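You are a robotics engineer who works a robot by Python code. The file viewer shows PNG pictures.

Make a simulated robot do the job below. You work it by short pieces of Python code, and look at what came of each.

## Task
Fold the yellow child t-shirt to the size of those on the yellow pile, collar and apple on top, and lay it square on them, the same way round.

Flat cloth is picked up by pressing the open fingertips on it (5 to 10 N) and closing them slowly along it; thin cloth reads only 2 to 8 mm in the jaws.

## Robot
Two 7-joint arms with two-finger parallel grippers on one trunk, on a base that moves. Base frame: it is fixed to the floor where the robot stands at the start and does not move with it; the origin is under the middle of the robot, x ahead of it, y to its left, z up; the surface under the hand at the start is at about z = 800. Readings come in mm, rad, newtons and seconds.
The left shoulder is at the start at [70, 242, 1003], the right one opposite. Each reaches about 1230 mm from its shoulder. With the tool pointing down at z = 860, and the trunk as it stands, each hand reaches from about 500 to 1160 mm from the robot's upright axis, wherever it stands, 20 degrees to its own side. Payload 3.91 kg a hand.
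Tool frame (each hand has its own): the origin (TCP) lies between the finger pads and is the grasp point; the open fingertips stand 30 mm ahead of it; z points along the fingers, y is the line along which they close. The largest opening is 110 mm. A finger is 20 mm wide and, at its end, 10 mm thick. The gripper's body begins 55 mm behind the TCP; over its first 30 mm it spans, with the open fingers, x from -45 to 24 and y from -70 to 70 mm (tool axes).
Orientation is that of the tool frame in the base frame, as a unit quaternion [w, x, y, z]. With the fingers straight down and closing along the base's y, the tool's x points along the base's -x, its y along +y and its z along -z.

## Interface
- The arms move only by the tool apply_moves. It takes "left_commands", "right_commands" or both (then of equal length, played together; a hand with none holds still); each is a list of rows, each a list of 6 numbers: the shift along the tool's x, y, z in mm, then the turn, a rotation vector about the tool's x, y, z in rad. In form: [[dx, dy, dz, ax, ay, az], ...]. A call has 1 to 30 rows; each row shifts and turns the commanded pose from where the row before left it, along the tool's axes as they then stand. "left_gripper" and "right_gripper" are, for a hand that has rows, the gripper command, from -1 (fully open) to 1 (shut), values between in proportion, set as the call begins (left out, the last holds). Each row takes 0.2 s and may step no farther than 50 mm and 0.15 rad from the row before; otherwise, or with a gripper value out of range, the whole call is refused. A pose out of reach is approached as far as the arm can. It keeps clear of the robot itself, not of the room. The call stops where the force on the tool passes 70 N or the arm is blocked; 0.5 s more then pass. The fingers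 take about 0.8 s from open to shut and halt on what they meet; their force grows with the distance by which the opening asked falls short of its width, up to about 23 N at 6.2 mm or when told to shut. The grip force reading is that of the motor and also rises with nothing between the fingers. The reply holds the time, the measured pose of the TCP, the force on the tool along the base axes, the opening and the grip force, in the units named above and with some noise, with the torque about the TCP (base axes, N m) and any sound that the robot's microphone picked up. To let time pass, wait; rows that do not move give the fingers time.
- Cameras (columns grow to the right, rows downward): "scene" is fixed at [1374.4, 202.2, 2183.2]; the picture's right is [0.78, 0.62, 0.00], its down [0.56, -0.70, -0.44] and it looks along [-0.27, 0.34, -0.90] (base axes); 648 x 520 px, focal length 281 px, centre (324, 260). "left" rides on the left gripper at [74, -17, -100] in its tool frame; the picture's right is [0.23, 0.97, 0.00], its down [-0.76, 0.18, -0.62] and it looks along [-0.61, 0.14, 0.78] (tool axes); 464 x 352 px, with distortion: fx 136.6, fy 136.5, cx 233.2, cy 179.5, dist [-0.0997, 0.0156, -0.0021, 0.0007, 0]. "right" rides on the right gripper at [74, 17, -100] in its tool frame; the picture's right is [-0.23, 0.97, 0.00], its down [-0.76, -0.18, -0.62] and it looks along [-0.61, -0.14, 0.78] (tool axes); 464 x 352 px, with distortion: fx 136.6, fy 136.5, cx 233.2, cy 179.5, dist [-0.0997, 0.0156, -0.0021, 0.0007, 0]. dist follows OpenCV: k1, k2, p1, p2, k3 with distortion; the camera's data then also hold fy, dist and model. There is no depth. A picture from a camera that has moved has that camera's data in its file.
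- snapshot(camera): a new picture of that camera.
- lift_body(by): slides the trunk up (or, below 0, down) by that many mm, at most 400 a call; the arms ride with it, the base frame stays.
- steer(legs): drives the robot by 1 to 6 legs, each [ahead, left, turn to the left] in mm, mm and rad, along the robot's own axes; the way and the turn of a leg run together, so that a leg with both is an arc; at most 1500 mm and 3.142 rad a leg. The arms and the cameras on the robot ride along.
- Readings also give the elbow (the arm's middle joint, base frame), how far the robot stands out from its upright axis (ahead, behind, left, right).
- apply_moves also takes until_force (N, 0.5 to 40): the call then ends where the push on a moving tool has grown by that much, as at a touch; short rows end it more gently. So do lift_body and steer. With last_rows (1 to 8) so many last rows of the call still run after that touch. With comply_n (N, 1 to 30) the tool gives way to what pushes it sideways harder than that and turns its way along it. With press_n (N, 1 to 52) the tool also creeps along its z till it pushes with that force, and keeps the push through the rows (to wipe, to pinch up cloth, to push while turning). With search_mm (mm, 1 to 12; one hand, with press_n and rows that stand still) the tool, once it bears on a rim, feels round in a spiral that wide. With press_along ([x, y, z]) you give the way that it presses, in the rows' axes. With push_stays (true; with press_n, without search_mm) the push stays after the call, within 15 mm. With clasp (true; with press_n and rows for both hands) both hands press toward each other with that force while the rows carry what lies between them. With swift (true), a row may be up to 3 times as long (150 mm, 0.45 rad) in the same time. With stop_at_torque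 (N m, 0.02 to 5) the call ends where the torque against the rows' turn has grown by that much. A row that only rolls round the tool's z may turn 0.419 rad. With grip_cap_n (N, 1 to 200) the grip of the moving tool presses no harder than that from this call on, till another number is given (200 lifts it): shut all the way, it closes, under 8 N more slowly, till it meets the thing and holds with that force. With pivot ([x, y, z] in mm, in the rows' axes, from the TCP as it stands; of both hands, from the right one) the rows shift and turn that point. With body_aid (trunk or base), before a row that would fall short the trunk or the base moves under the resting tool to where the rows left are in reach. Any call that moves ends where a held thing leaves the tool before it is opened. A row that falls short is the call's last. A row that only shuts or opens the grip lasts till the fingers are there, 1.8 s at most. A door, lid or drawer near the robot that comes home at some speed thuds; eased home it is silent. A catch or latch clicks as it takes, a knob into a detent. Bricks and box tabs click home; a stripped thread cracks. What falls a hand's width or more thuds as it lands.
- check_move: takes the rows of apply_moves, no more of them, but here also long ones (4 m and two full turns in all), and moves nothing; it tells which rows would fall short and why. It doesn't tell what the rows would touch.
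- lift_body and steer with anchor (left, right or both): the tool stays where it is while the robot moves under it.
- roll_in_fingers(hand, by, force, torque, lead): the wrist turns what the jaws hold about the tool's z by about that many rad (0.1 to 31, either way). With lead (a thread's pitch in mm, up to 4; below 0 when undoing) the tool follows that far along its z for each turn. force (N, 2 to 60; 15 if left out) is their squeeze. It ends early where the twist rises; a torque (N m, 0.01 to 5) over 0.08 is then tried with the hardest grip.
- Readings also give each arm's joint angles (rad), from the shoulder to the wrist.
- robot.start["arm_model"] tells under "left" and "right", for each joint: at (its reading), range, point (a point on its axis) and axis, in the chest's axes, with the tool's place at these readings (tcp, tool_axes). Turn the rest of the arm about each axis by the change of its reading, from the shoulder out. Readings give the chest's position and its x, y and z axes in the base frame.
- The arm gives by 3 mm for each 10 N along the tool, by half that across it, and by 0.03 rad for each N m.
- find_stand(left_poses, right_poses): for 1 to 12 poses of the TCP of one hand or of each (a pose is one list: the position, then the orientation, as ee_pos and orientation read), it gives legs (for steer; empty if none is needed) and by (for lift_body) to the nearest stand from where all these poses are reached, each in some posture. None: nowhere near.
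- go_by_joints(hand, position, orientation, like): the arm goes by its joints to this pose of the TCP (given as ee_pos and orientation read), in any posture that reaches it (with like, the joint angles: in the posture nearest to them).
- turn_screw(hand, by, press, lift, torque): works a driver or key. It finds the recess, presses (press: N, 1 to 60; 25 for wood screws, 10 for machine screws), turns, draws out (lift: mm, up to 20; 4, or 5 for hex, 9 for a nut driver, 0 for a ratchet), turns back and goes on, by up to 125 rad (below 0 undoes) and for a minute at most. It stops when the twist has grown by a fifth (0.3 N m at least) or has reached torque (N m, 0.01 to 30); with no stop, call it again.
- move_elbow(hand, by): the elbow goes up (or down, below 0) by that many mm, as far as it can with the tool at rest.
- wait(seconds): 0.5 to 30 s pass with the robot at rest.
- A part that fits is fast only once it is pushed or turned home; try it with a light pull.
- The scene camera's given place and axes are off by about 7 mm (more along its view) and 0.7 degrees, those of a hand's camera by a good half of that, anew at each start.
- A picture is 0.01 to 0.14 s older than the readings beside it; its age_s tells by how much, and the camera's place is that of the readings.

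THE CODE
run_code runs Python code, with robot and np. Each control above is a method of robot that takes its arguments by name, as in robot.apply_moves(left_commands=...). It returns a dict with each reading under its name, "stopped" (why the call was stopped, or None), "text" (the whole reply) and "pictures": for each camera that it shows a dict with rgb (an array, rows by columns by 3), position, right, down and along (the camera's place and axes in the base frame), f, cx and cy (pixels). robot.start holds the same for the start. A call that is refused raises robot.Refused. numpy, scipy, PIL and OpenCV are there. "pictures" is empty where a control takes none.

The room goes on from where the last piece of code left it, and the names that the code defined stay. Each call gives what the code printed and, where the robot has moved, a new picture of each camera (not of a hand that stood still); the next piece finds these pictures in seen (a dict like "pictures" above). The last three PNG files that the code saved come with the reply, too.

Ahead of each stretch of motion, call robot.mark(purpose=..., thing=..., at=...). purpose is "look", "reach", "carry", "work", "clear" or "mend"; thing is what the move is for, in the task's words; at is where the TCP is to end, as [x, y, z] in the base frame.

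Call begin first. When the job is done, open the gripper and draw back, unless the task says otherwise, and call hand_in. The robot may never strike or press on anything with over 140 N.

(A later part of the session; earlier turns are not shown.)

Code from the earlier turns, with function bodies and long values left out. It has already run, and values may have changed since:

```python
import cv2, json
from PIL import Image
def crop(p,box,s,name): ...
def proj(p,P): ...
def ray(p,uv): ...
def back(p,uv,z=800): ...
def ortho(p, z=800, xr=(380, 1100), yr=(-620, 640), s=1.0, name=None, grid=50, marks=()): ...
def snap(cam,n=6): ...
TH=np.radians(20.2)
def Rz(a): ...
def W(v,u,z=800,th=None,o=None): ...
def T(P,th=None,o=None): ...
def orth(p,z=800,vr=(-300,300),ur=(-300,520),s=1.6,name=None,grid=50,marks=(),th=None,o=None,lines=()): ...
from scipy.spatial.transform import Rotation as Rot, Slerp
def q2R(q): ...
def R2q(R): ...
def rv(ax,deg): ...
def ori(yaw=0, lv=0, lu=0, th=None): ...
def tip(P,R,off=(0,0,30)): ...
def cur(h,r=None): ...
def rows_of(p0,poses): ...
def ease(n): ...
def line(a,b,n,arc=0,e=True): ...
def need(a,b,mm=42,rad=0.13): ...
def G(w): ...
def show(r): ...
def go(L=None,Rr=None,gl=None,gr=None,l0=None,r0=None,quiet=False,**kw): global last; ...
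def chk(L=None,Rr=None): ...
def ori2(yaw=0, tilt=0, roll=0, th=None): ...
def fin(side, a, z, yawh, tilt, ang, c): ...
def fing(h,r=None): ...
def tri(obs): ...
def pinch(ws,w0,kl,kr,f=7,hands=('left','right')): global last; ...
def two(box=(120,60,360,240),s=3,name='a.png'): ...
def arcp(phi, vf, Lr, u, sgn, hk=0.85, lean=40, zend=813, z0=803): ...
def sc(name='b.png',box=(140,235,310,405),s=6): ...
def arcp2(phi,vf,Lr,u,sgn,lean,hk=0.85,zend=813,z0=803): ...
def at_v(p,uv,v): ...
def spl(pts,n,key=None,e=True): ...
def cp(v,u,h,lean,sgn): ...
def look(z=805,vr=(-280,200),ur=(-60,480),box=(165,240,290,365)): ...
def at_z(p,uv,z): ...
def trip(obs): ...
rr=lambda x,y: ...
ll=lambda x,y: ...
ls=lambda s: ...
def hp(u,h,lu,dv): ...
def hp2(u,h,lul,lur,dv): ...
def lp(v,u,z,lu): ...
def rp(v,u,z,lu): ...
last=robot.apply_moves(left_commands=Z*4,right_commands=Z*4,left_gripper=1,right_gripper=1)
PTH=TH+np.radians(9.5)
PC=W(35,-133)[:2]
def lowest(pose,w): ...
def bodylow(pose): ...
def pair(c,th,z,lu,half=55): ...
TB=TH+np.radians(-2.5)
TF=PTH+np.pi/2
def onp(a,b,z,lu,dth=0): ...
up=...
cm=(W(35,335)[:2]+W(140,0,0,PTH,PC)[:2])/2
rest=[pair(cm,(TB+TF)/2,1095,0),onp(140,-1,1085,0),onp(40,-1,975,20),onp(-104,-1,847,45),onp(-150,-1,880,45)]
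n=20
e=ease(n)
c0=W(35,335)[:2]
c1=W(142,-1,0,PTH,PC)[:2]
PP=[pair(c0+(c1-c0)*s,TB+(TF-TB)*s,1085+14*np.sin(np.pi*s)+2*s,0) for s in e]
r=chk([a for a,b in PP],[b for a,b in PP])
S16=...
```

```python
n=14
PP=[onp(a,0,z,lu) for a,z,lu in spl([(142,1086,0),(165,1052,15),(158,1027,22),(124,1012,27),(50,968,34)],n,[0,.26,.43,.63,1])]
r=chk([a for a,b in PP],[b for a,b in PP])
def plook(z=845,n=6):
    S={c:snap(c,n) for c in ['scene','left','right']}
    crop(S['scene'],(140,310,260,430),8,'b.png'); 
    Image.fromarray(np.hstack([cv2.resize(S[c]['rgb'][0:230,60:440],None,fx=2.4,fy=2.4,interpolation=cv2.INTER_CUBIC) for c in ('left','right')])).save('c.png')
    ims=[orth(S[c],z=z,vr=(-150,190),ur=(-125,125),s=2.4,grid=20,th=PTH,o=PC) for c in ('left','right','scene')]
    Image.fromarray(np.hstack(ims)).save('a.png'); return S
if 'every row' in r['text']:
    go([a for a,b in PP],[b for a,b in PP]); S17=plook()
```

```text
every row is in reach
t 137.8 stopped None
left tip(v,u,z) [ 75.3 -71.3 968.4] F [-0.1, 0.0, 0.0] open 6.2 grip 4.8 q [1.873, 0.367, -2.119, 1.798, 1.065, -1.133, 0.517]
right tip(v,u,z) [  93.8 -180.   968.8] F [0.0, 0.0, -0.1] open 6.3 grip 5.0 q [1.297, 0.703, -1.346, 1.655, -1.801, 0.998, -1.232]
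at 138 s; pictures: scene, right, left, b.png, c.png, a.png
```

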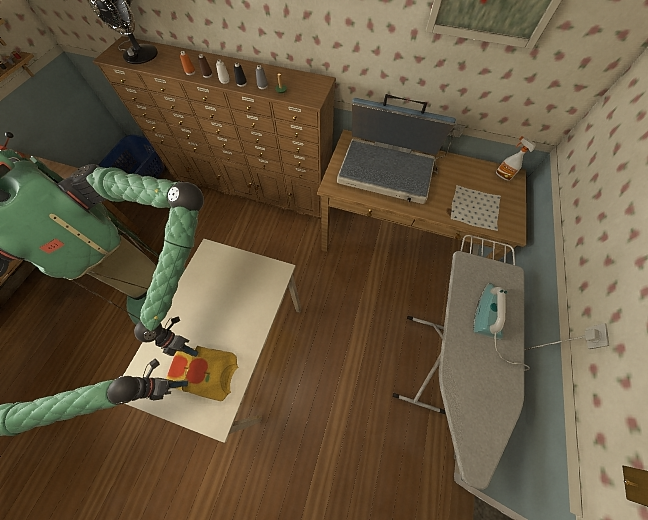

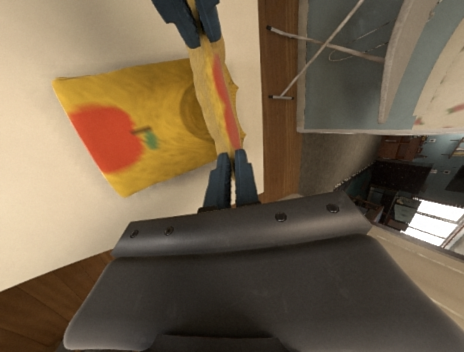

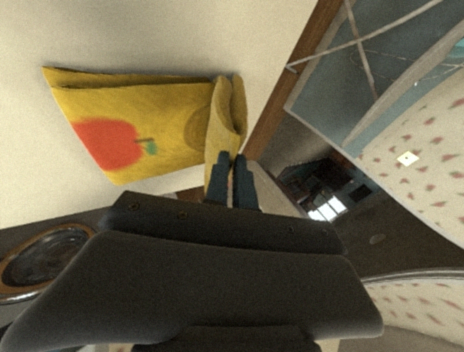

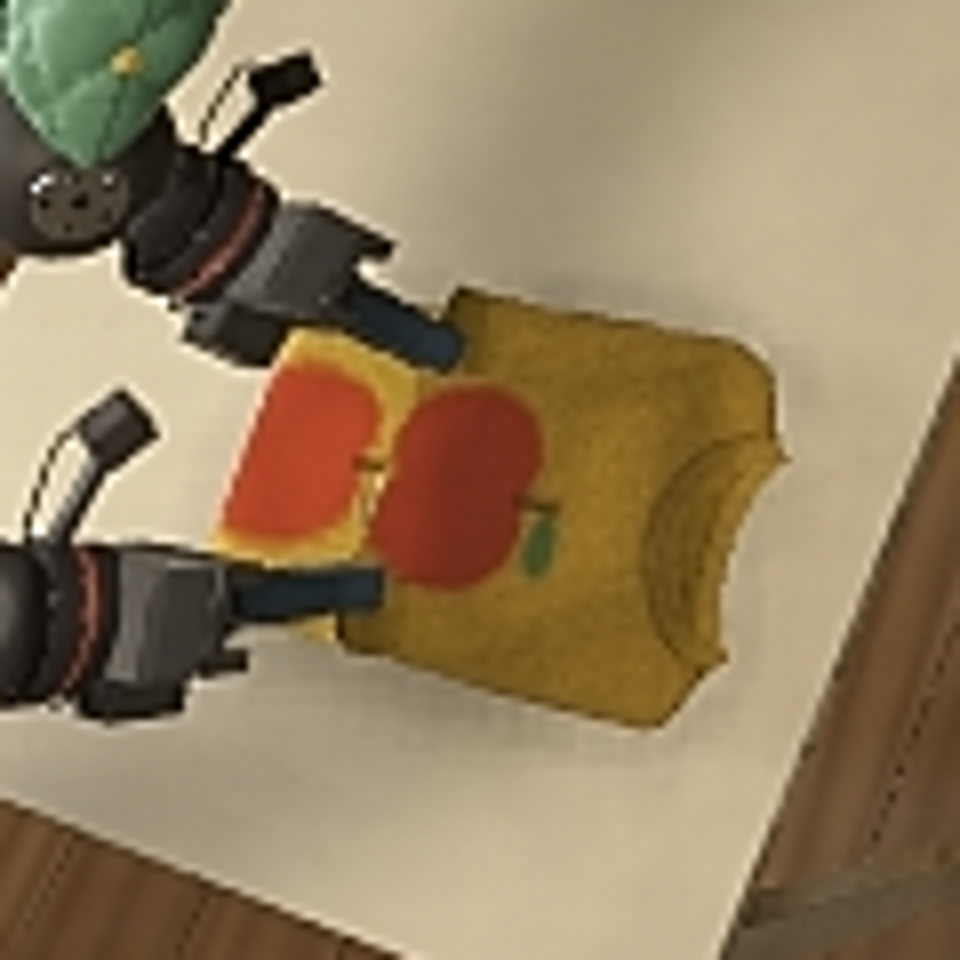

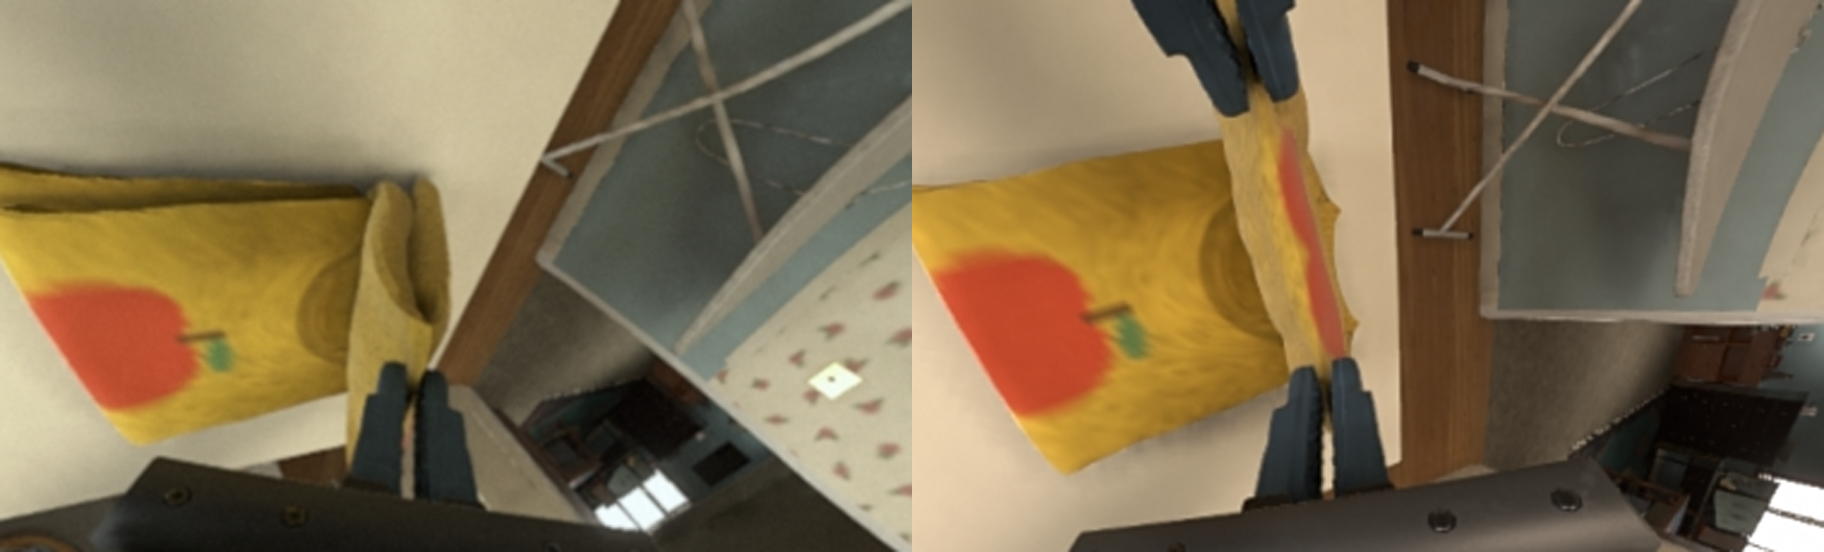

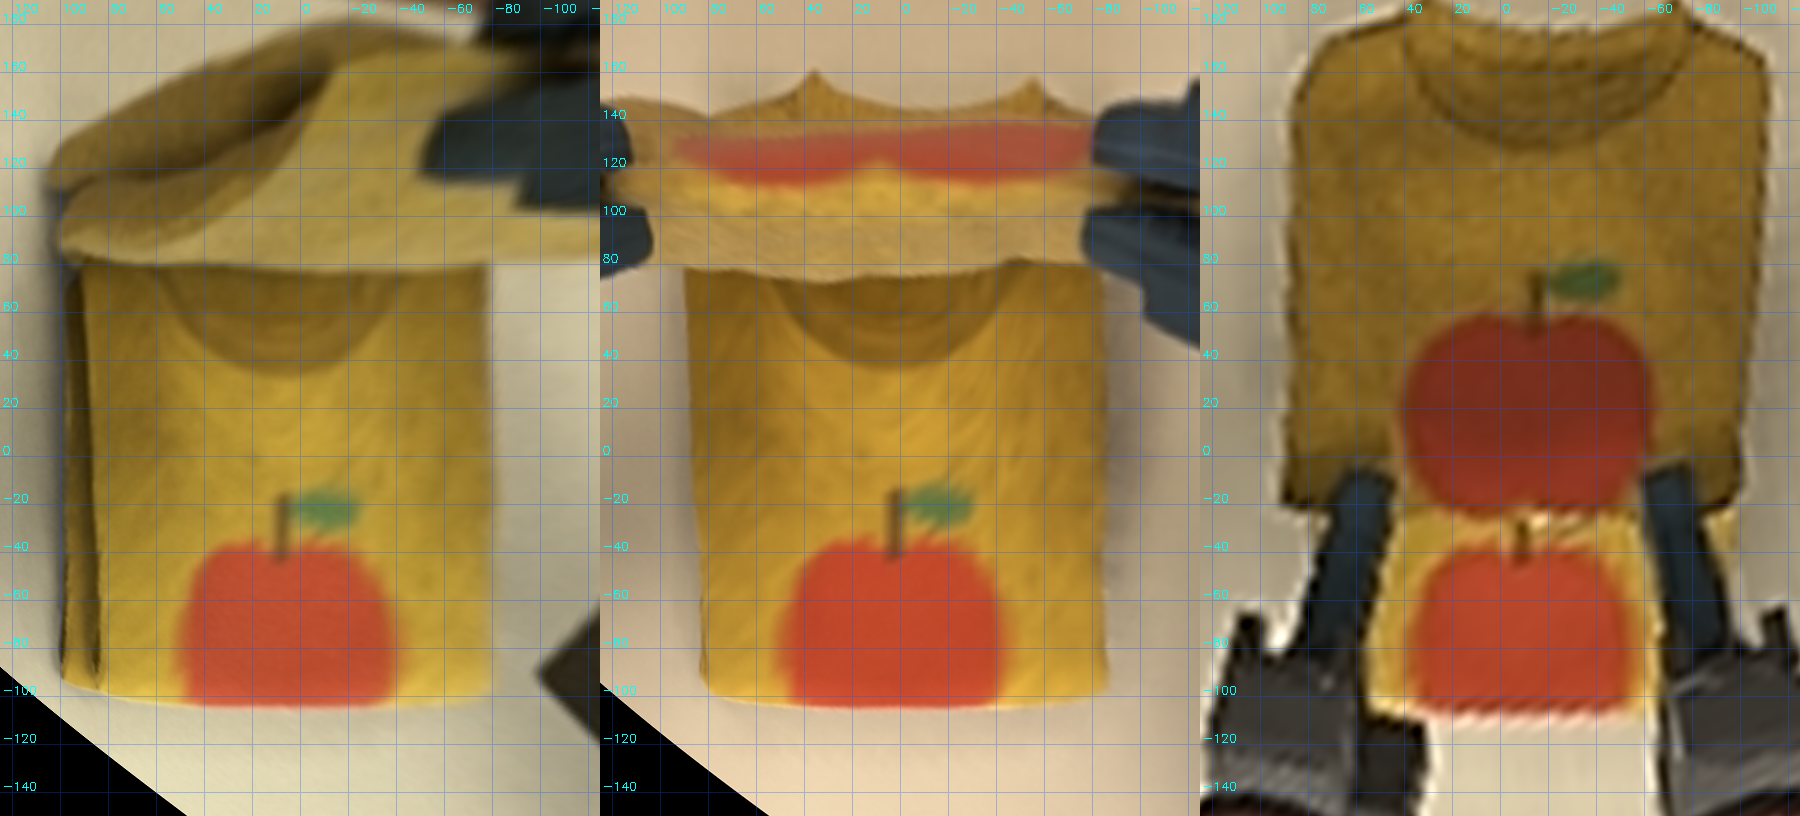

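```python
n=11
PP=[onp(a,0,z,lu) for a,z,lu in spl([(50,968,34),(-5,921,39),(-58,880,43),(-92,855,45)],n,[0,.36,.72,1])]
r=chk([a for a,b in PP],[b for a,b in PP])
if 'every row' in r['text']:
    go([a for a,b in PP],[b for a,b in PP]); S18=plook(850)
```

```text
every row is in reach
t 141.3 stopped None
left tip(v,u,z) [-64.4 -93.9 855.1] F [0.3, 0.7, 0.9] open 6.6 grip 6.5 q [1.73, 0.18, -2.204, 1.944, 0.742, -1.395, 0.911]
right tip(v,u,z) [ -46.9 -201.9  854.6] F [0.5, -0.4, 0.6] open 6.8 grip 5.6 q [1.044, 0.958, -1.365, 1.955, -2.149, 0.677, -1.086]
at 141 s; pictures: scene, right, left, b.png, c.png, a.png
```

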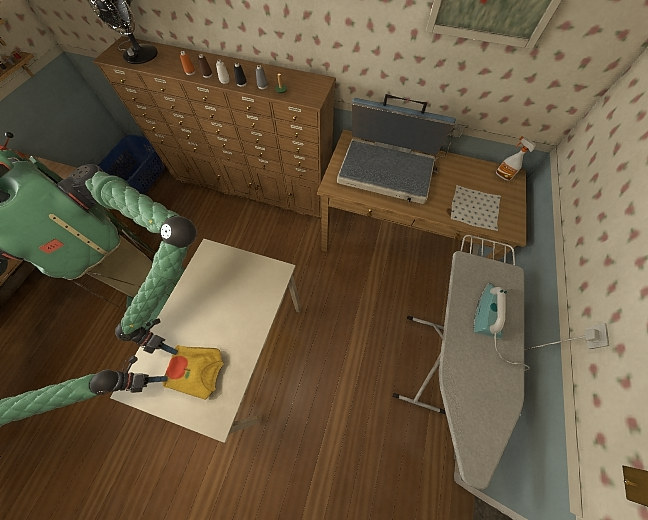

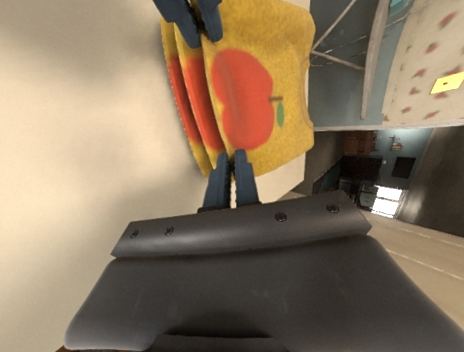

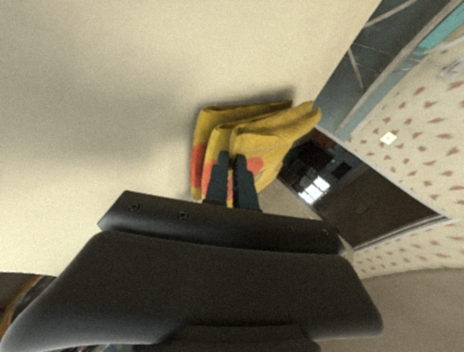

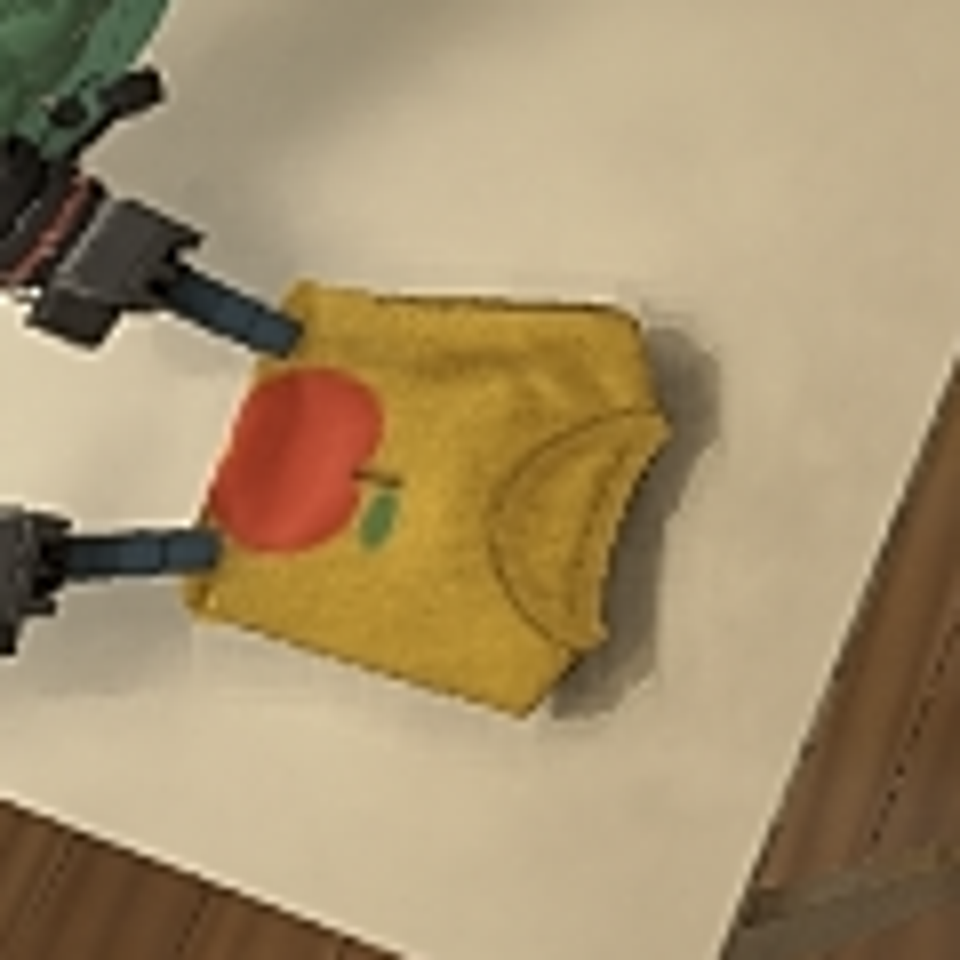

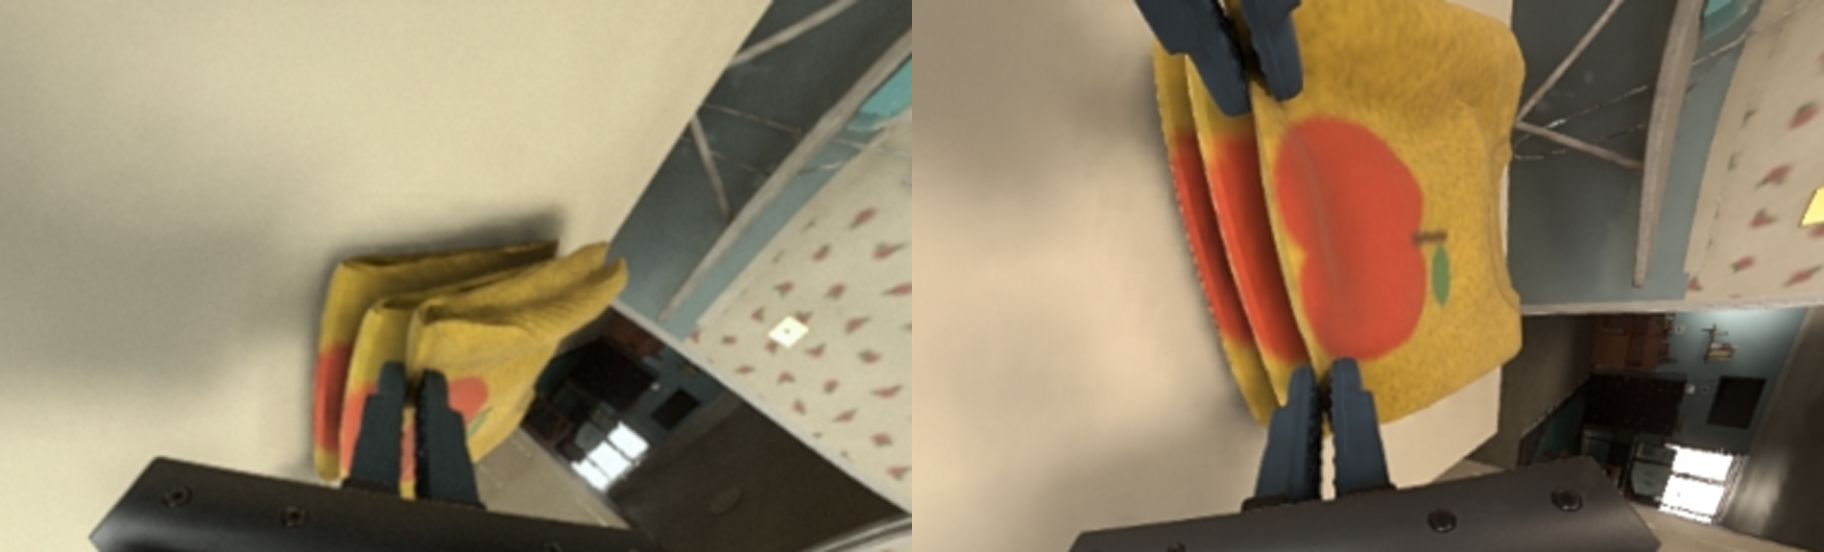

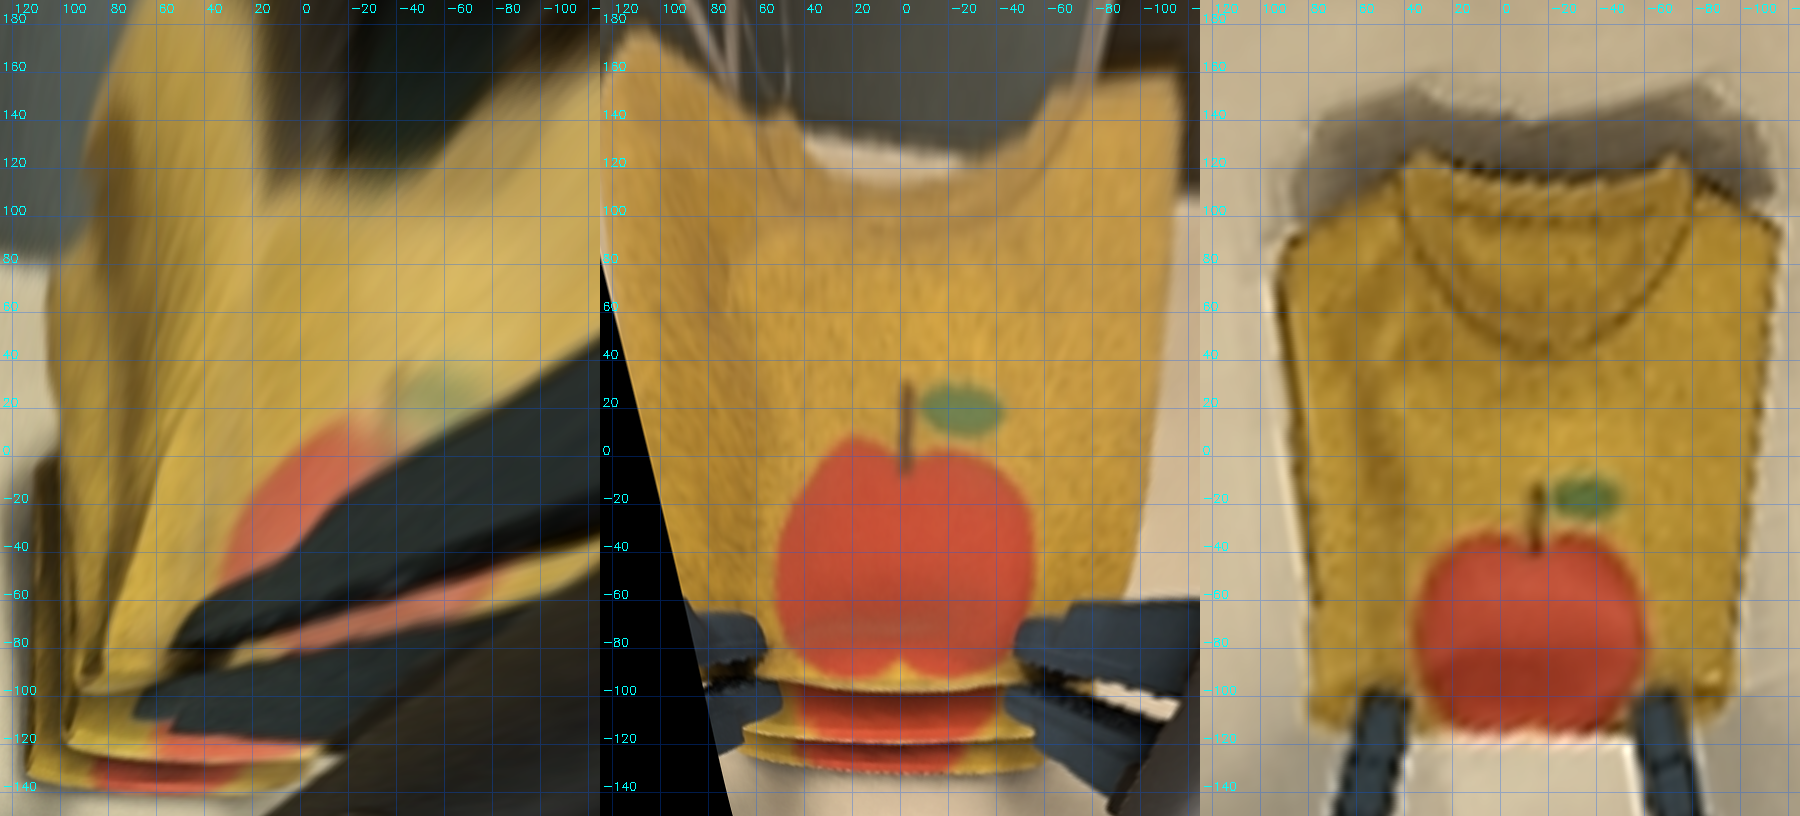

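```python
def PT(P): return T(P,PTH,PC).round(0)
def bp(p,uv,z): return PT(back(p,uv,z))
f7=lambda x,y:(x/7+130-.5,y/7+290-.5); f8=lambda x,y:(x/8+140-.5,y/8+310-.5)
print('hang',[bp(S16['scene'],f7(*q),880) for q in [(732,455),(720,530),(650,715),(612,782)]])
print('drape',[bp(S17['scene'],f8(*q),815) for q in [(765,365),(790,460),(725,658),(652,730)]])
print('laid',[bp(S18['scene'],f8(*q),865) for q in [(635,315),(668,430),(606,637),(525,718)]])
S18={c:snap(c,12) for c in ['scene','left','right']}
crop(S18['left'],(180,85,340,205),9,'a.png'); crop(S18['right'],(150,0,340,190),6,'b.png'); crop(S16['left'],(190,65,280,165),10,'c.png')
```

```text
hang [array([173.,  76., 880.]), array([179.,  32., 880.]), array([168., -76., 880.]), array([ 157., -114.,  880.])]
drape [array([158.,  79., 815.]), array([187.,  31., 815.]), array([181., -73., 815.]), array([ 152., -114.,  815.])]
laid [array([ 93.,  90., 865.]), array([130.,  34., 865.]), array([130., -72., 865.]), array([ 101., -115.,  865.])]
at 141 s; pictures: a.png, b.png, c.png
```

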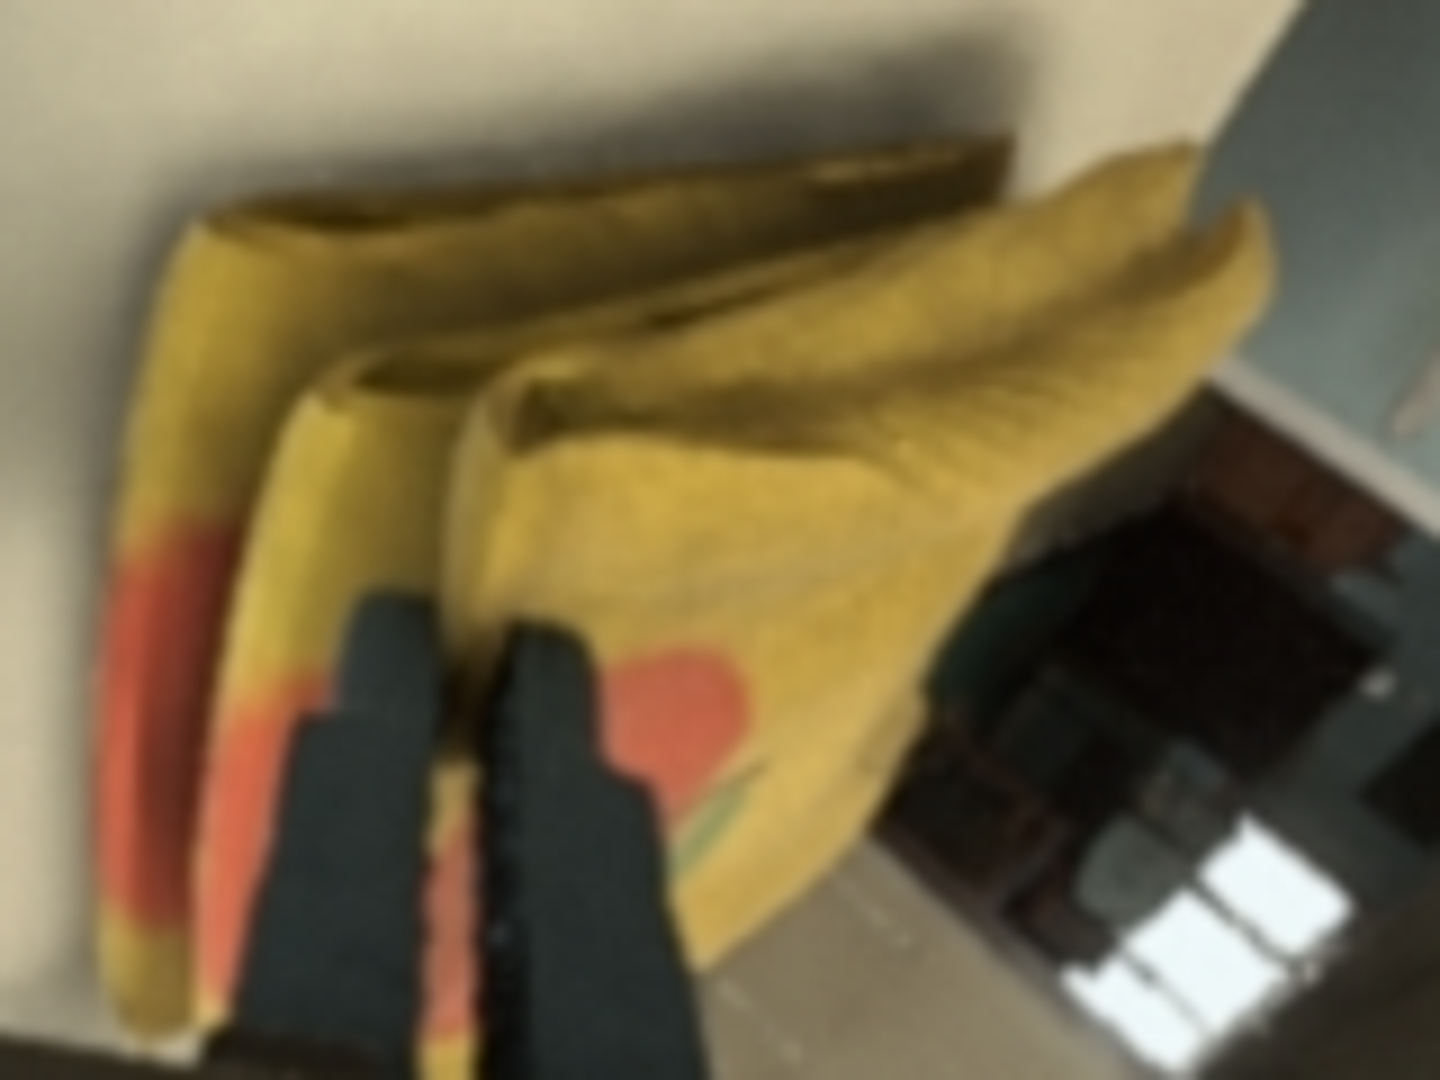

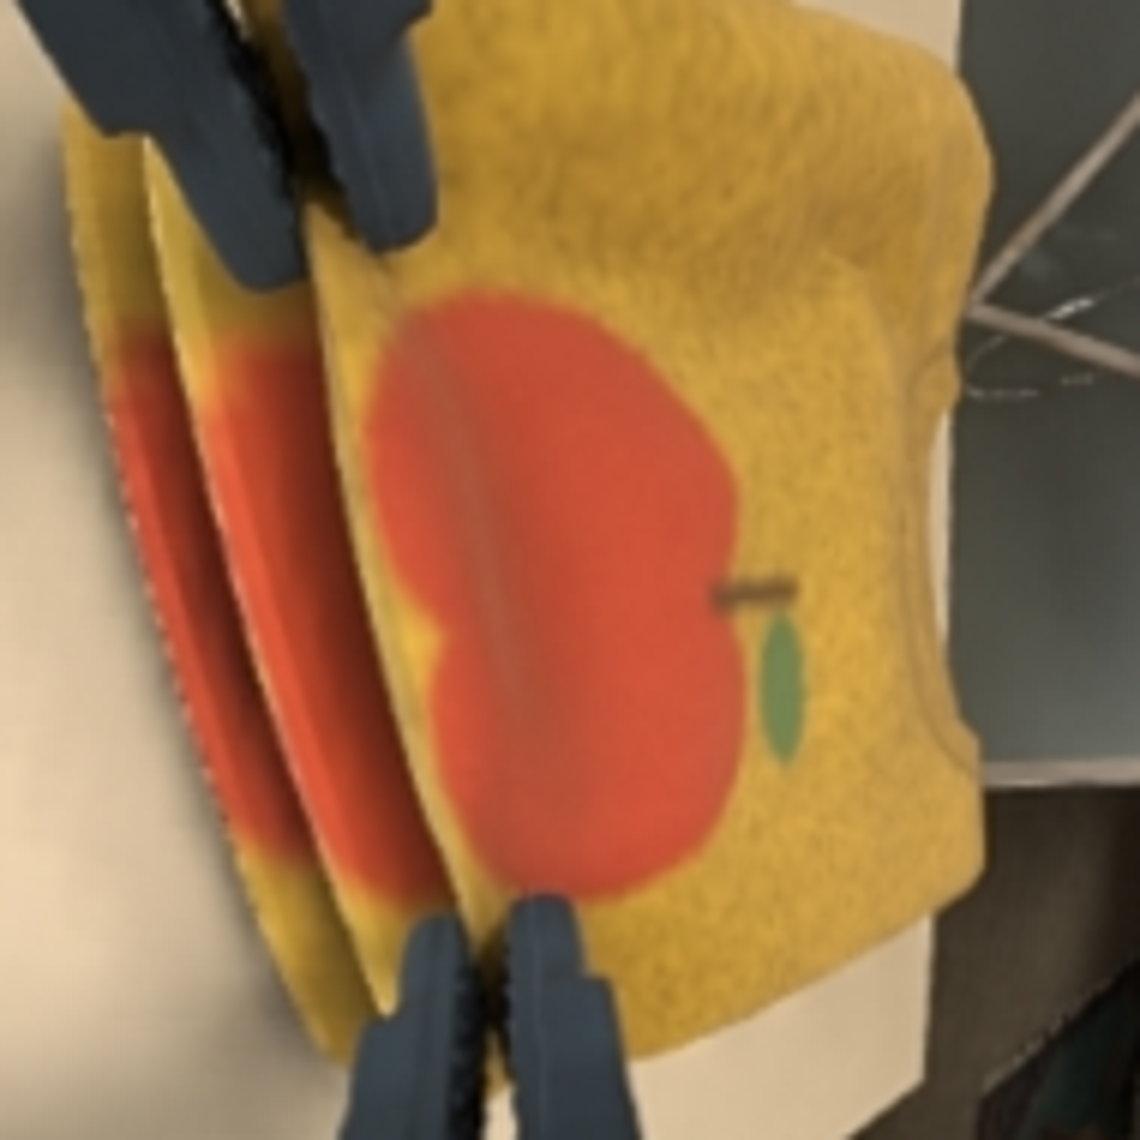

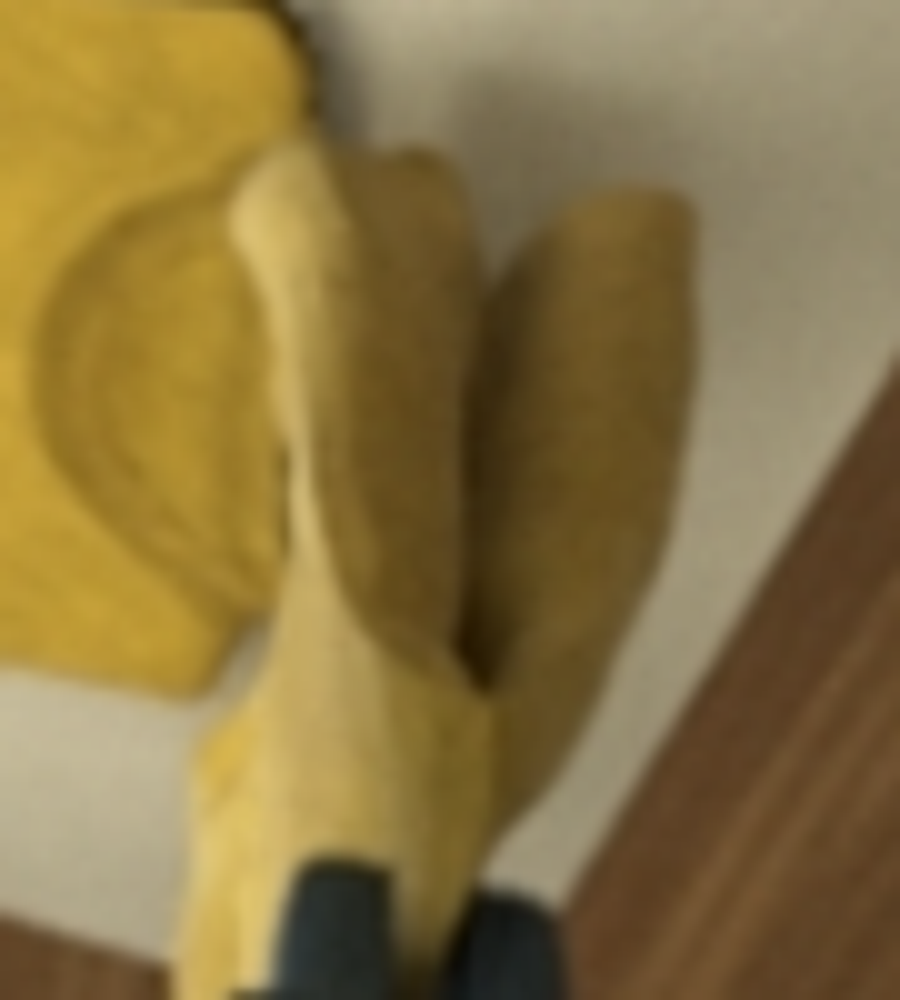

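```python
PP=[onp(-92-14*s,0,855-4*s,45+3*s) for s in ease(4)]
robot.mark(purpose='carry',thing='folded yellow t-shirt, onto the yellow pile',at=[float(a) for a in PP[-1][0][0]])
go([a for a,b in PP],[b for a,b in PP])
PP=[onp(a,0,z,48) for a,z in [(-106,851),(-106,852),(-107,853),(-114,854),(-128,857),(-145,868),(-158,890)]]
robot.mark(purpose='clear',thing='folded yellow t-shirt',at=[float(a) for a in PP[-1][0][0]])
r=chk([a for a,b in PP],[b for a,b in PP])
if 'every row' in r['text']:
    go([a for a,b in PP],[b for a,b in PP],gl=28,gr=28); S19=plook(860)
```

```text
t 142.7 stopped None
left tip(v,u,z) [-78.6 -96.2 851. ] F [0.8, 0.7, 2.1] open 7.0 grip 6.7 q [1.723, 0.136, -2.225, 1.951, 0.716, -1.457, 0.956]
right tip(v,u,z) [ -59.5 -204.6  850.5] F [0.9, 0.2, 2.4] open 7.2 grip 6.6 q [1.0, 0.986, -1.349, 1.979, -2.213, 0.616, -1.065]
every row is in reach
t 144.7 stopped None
left tip(v,u,z) [-129.5 -104.7  888.7] F [-0.2, 0.7, -0.3] open 28.0 grip 0.0 q [1.756, 0.103, -2.168, 2.028, 0.784, -1.543, 0.988]
right tip(v,u,z) [-111.7 -213.7  889.7] F [-0.5, -0.6, -0.3] open 28.2 grip 0.2 q [1.026, 1.094, -1.347, 2.108, -2.187, 0.642, -1.035]
at 145 s; pictures: scene, right, left, b.png, c.png, a.png
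```

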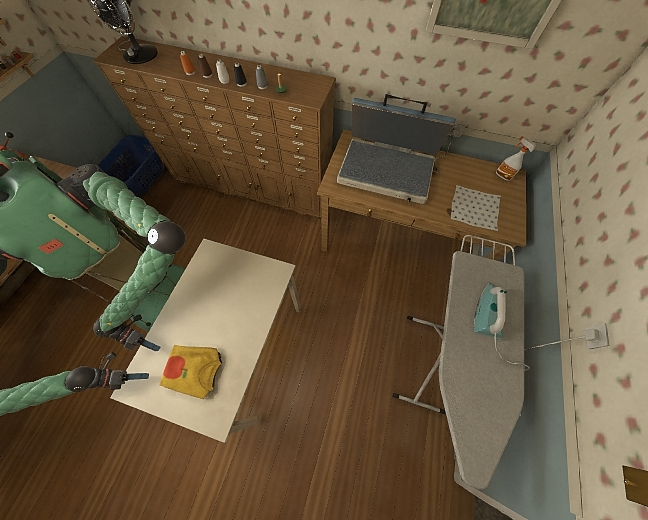

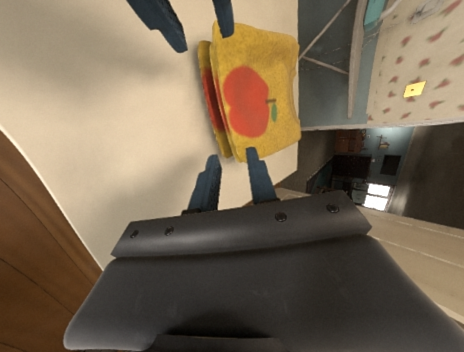

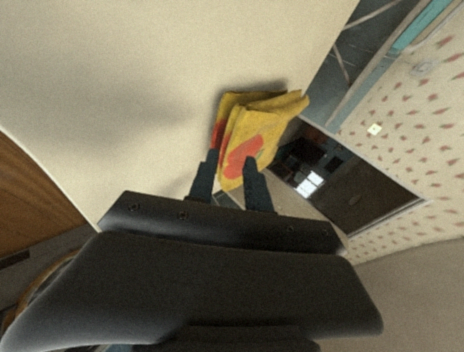

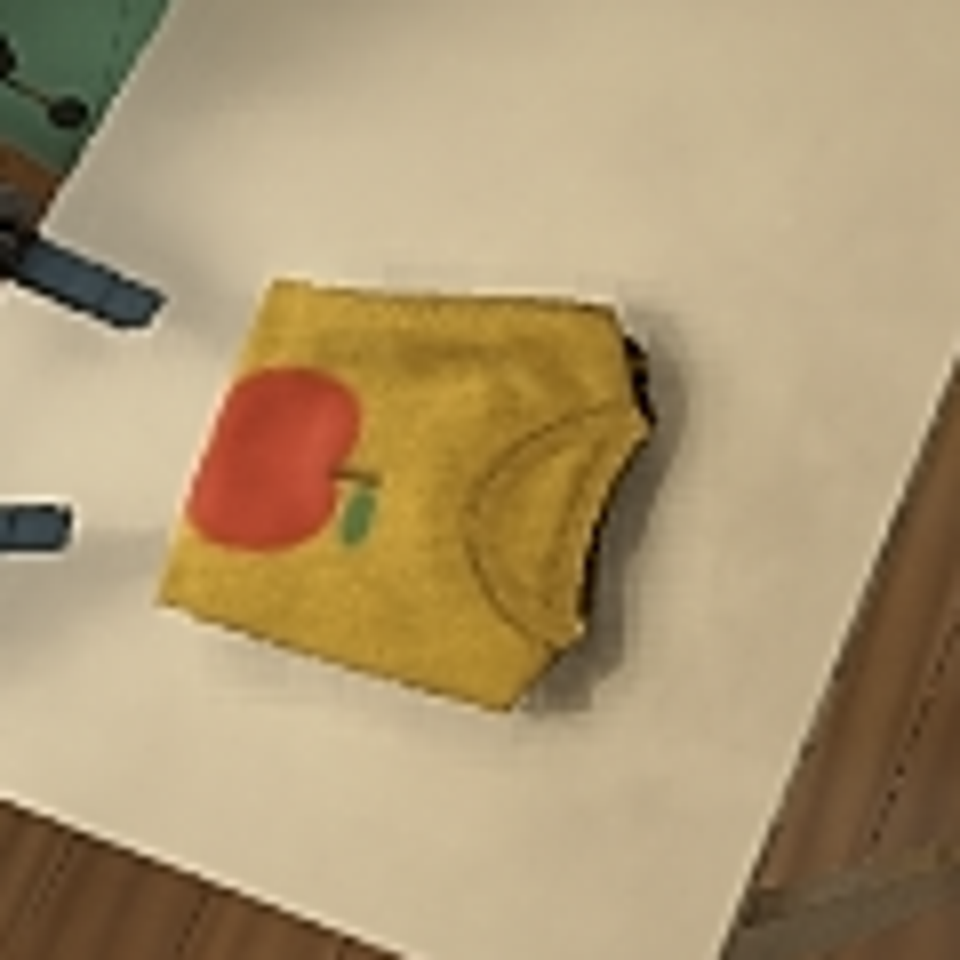

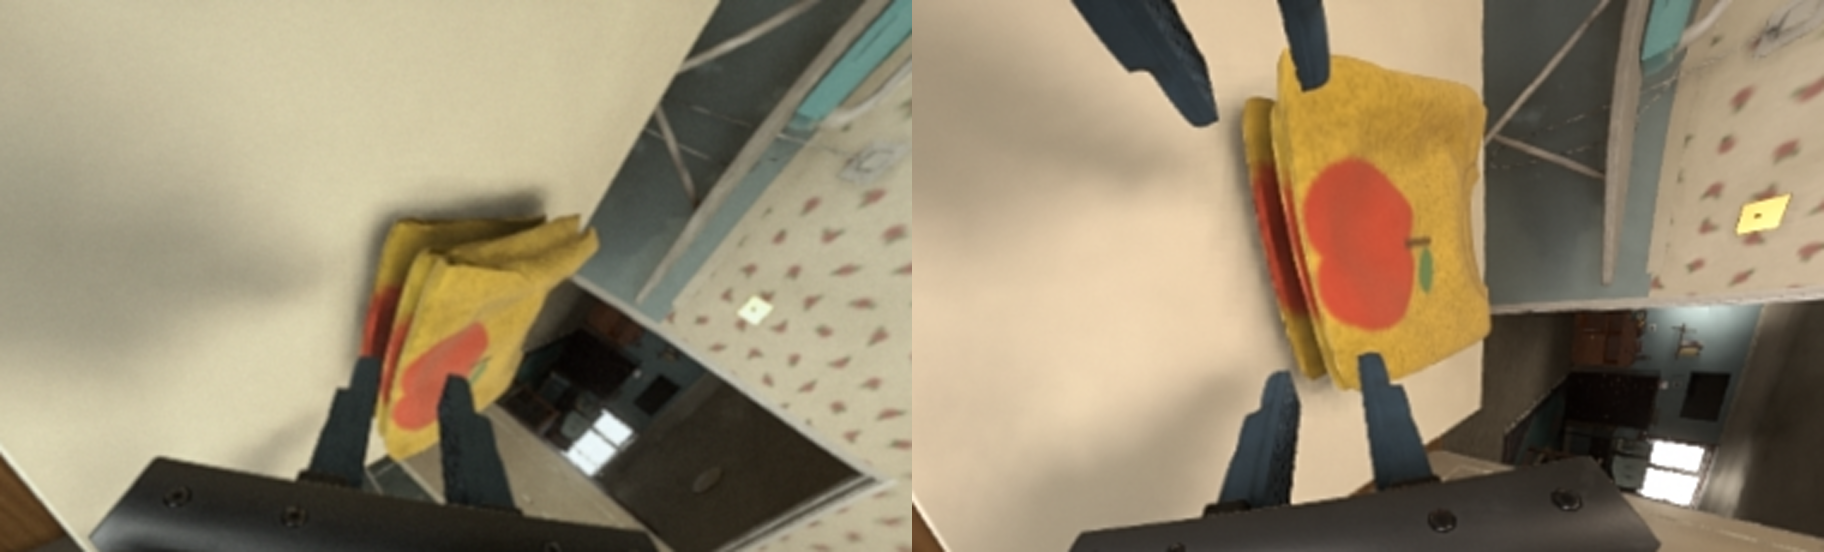

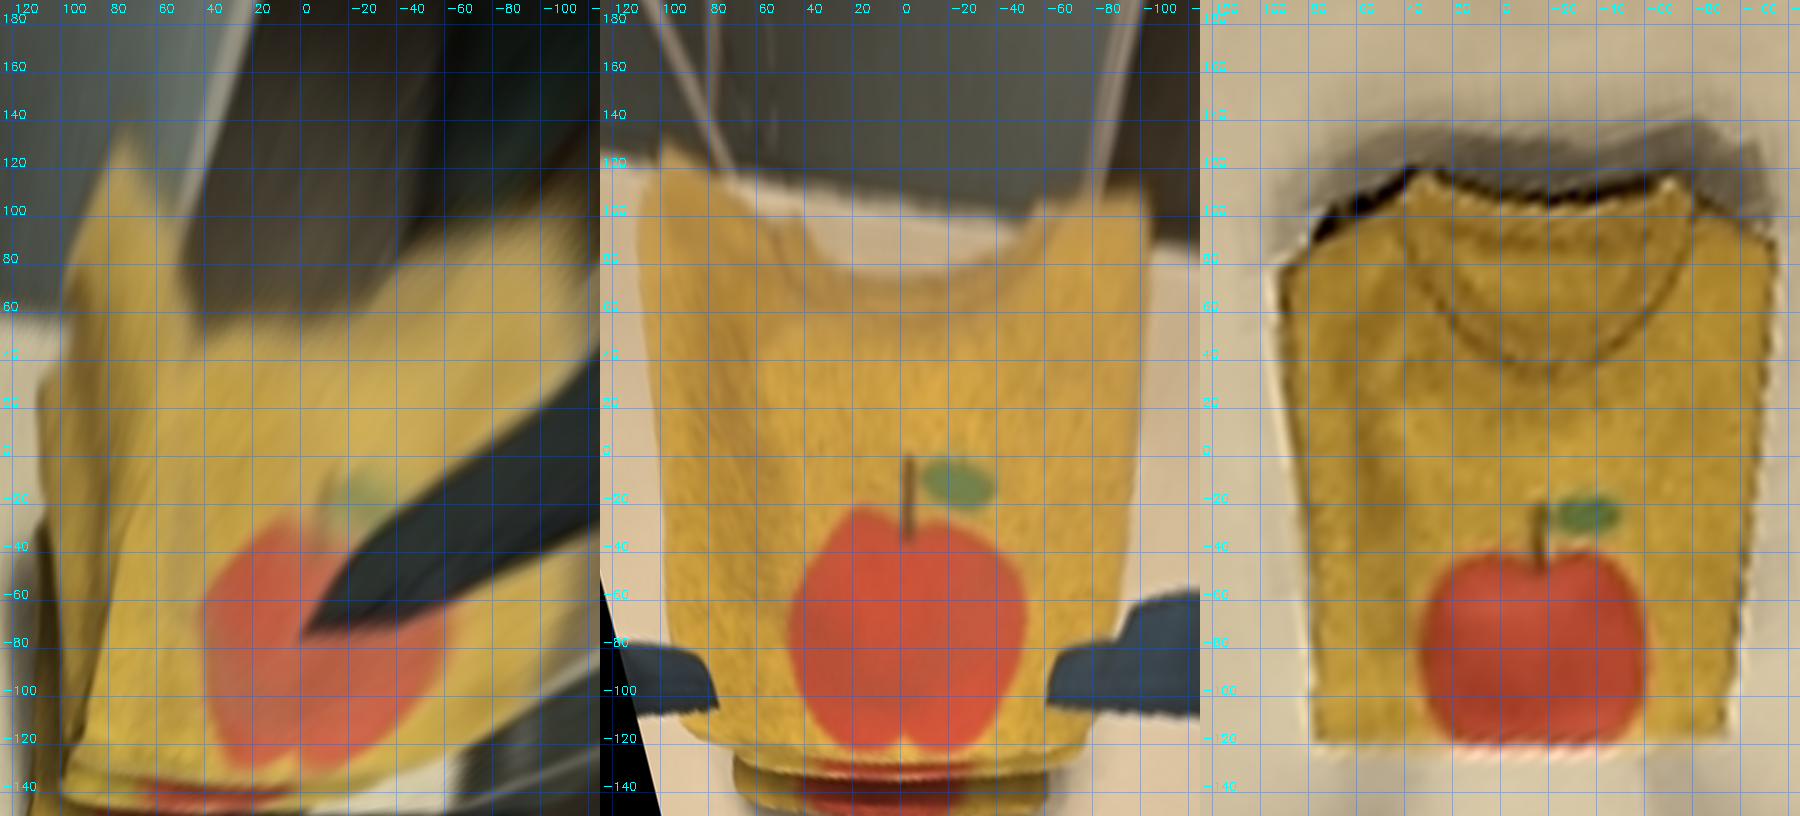

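```python
def PW(a,b,z): return W(a,b,z,PTH,PC)
AX=Rz(PTH)[:,0]; BX=Rz(PTH)[:,1]; UP=np.array([0,0,1.])
def side(a,b,z,sg,pitch=20,xs=1,yaw=0):
    # sg=+1: hand on the +b side, pointing to -b
    zt=-sg*np.cos(np.radians(pitch))*BX-np.sin(np.radians(pitch))*UP; xt=xs*AX
    R=Rz(np.radians(yaw))@np.stack([xt,np.cross(zt,xt),zt],1); return tip(PW(a,b,z),R)
def via(p0,p1,mid,n):
    # tip follows a curve through mid, turning steadily
    t0=p0[0]+30*p0[1][:,2]; t1=p1[0]+30*p1[1][:,2]; sl=Slerp([0,1],Rot.from_matrix([p0[1],p1[1]])); c=2*np.asarray(mid)-(t0+t1)/2
    return [tip((1-s)**2*t0+2*s*(1-s)*c+s*s*t1,sl(min(s,1)).as_matrix()) for s in ease(n)]
for xs in (1,-1):
    tl=side(50,145,866,1,xs=xs); tr=side(50,-148,866,-1,xs=xs)
    n=max(need(cur('left'),tl),need(cur('right'),tr))
    L=via(cur('left'),tl,PW(-80,140,900),n); Rr=via(cur('right'),tr,PW(-80,-140,900),n)
    print(xs,n,bodylow(side(50,90,850,1,xs=xs)),min(bodylow(p) for p in L+Rr))
    if n<=29: chk(L+[side(50,85,850,1,xs=xs)],Rr+[side(50,-85,850,-1,xs=xs)])
```

```text
1 23 813.2932287276683 829.2932287276683
every row is in reach
-1 23 813.2932287276683 829.2932287276683
every row is in reach
at 145 s; pictures: scene
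```

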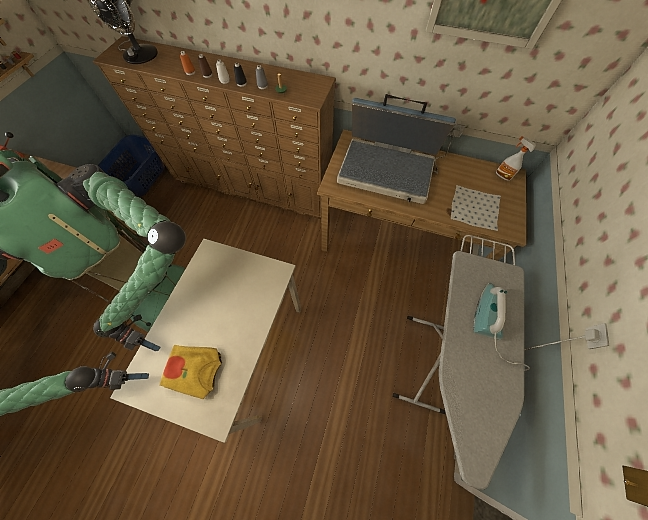

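```python
tl=side(50,145,866,1); tr=side(50,-148,866,-1); n=23
L=via(cur('left'),tl,PW(-80,140,900),n); Rr=via(cur('right'),tr,PW(-80,-140,900),n)
robot.mark(purpose='mend',thing='spread side folds of the yellow t-shirt',at=[float(a) for a in tl[0]])
go(L,Rr,gl=24,gr=24); print(last['left_elbow'],last['right_elbow'])
S20={c:snap(c,10) for c in ['scene','left','right']}
def wall(p,b,ar=(-130,150),zr=(795,900),s=5):
    A,Zz=np.meshgrid(ar[0]+np.arange(int((ar[1]-ar[0])*s))/s,zr[1]-np.arange(int((zr[1]-zr[0])*s))/s)
    uv=np.nan_to_num(proj(p,PW(A,b,Zz)),nan=-99).clip(-1e4,1e4).astype(np.float32)
    im=cv2.remap(np.ascontiguousarray(p['rgb']),uv[...,0],uv[...,1],cv2.INTER_CUBIC); ov=im.copy()
    for a in range(-120,ar[1],20):
        x=int((a-ar[0])*s); cv2.line(ov,(x,0),(x,im.shape[0]),(0,90,255),1); [cv2.putText(q,str(a),(x+2,12),0,0.4,(0,255,255),1) for q in (im,ov)]
    for z in range(800,zr[1],10):
        y=int((zr[1]-z)*s); cv2.line(ov,(0,y),(im.shape[1],y),(0,90,255),1); [cv2.putText(q,str(z),(2,y-2),0,0.4,(0,255,255),1) for q in (im,ov)]
    return cv2.addWeighted(im,0.7,ov,0.3,0)
Image.fromarray(np.vstack([wall(S20['left'],100),wall(S20['right'],-100)])).save('a.png')
print(PT(S20['left']['position']),PT(S20['right']['position']))
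two((120,20,350,230),4,'c.png')
```

```text
t 150.5 stopped None
left tip(v,u,z) [ 60.9  17.4 864.7] F [-0.1, 0.9, 1.1] open 24.0 grip 0.0 q [1.227, 0.887, -1.688, 1.813, -0.773, 0.07, 0.428]
right tip(v,u,z) [ 108.9 -268.7  866.8] F [-0.3, -1.1, 0.0] open 24.2 grip 0.0 q [1.227, 0.311, -1.293, 0.449, -0.738, 1.852, -0.367]
[417.0, 638.0, 1112.0] [569.0, -374.0, 1074.0]
[125. 273. 893.] [ 124. -273.  895.]
at 150 s; pictures: scene, right, left, a.png, c.png
```

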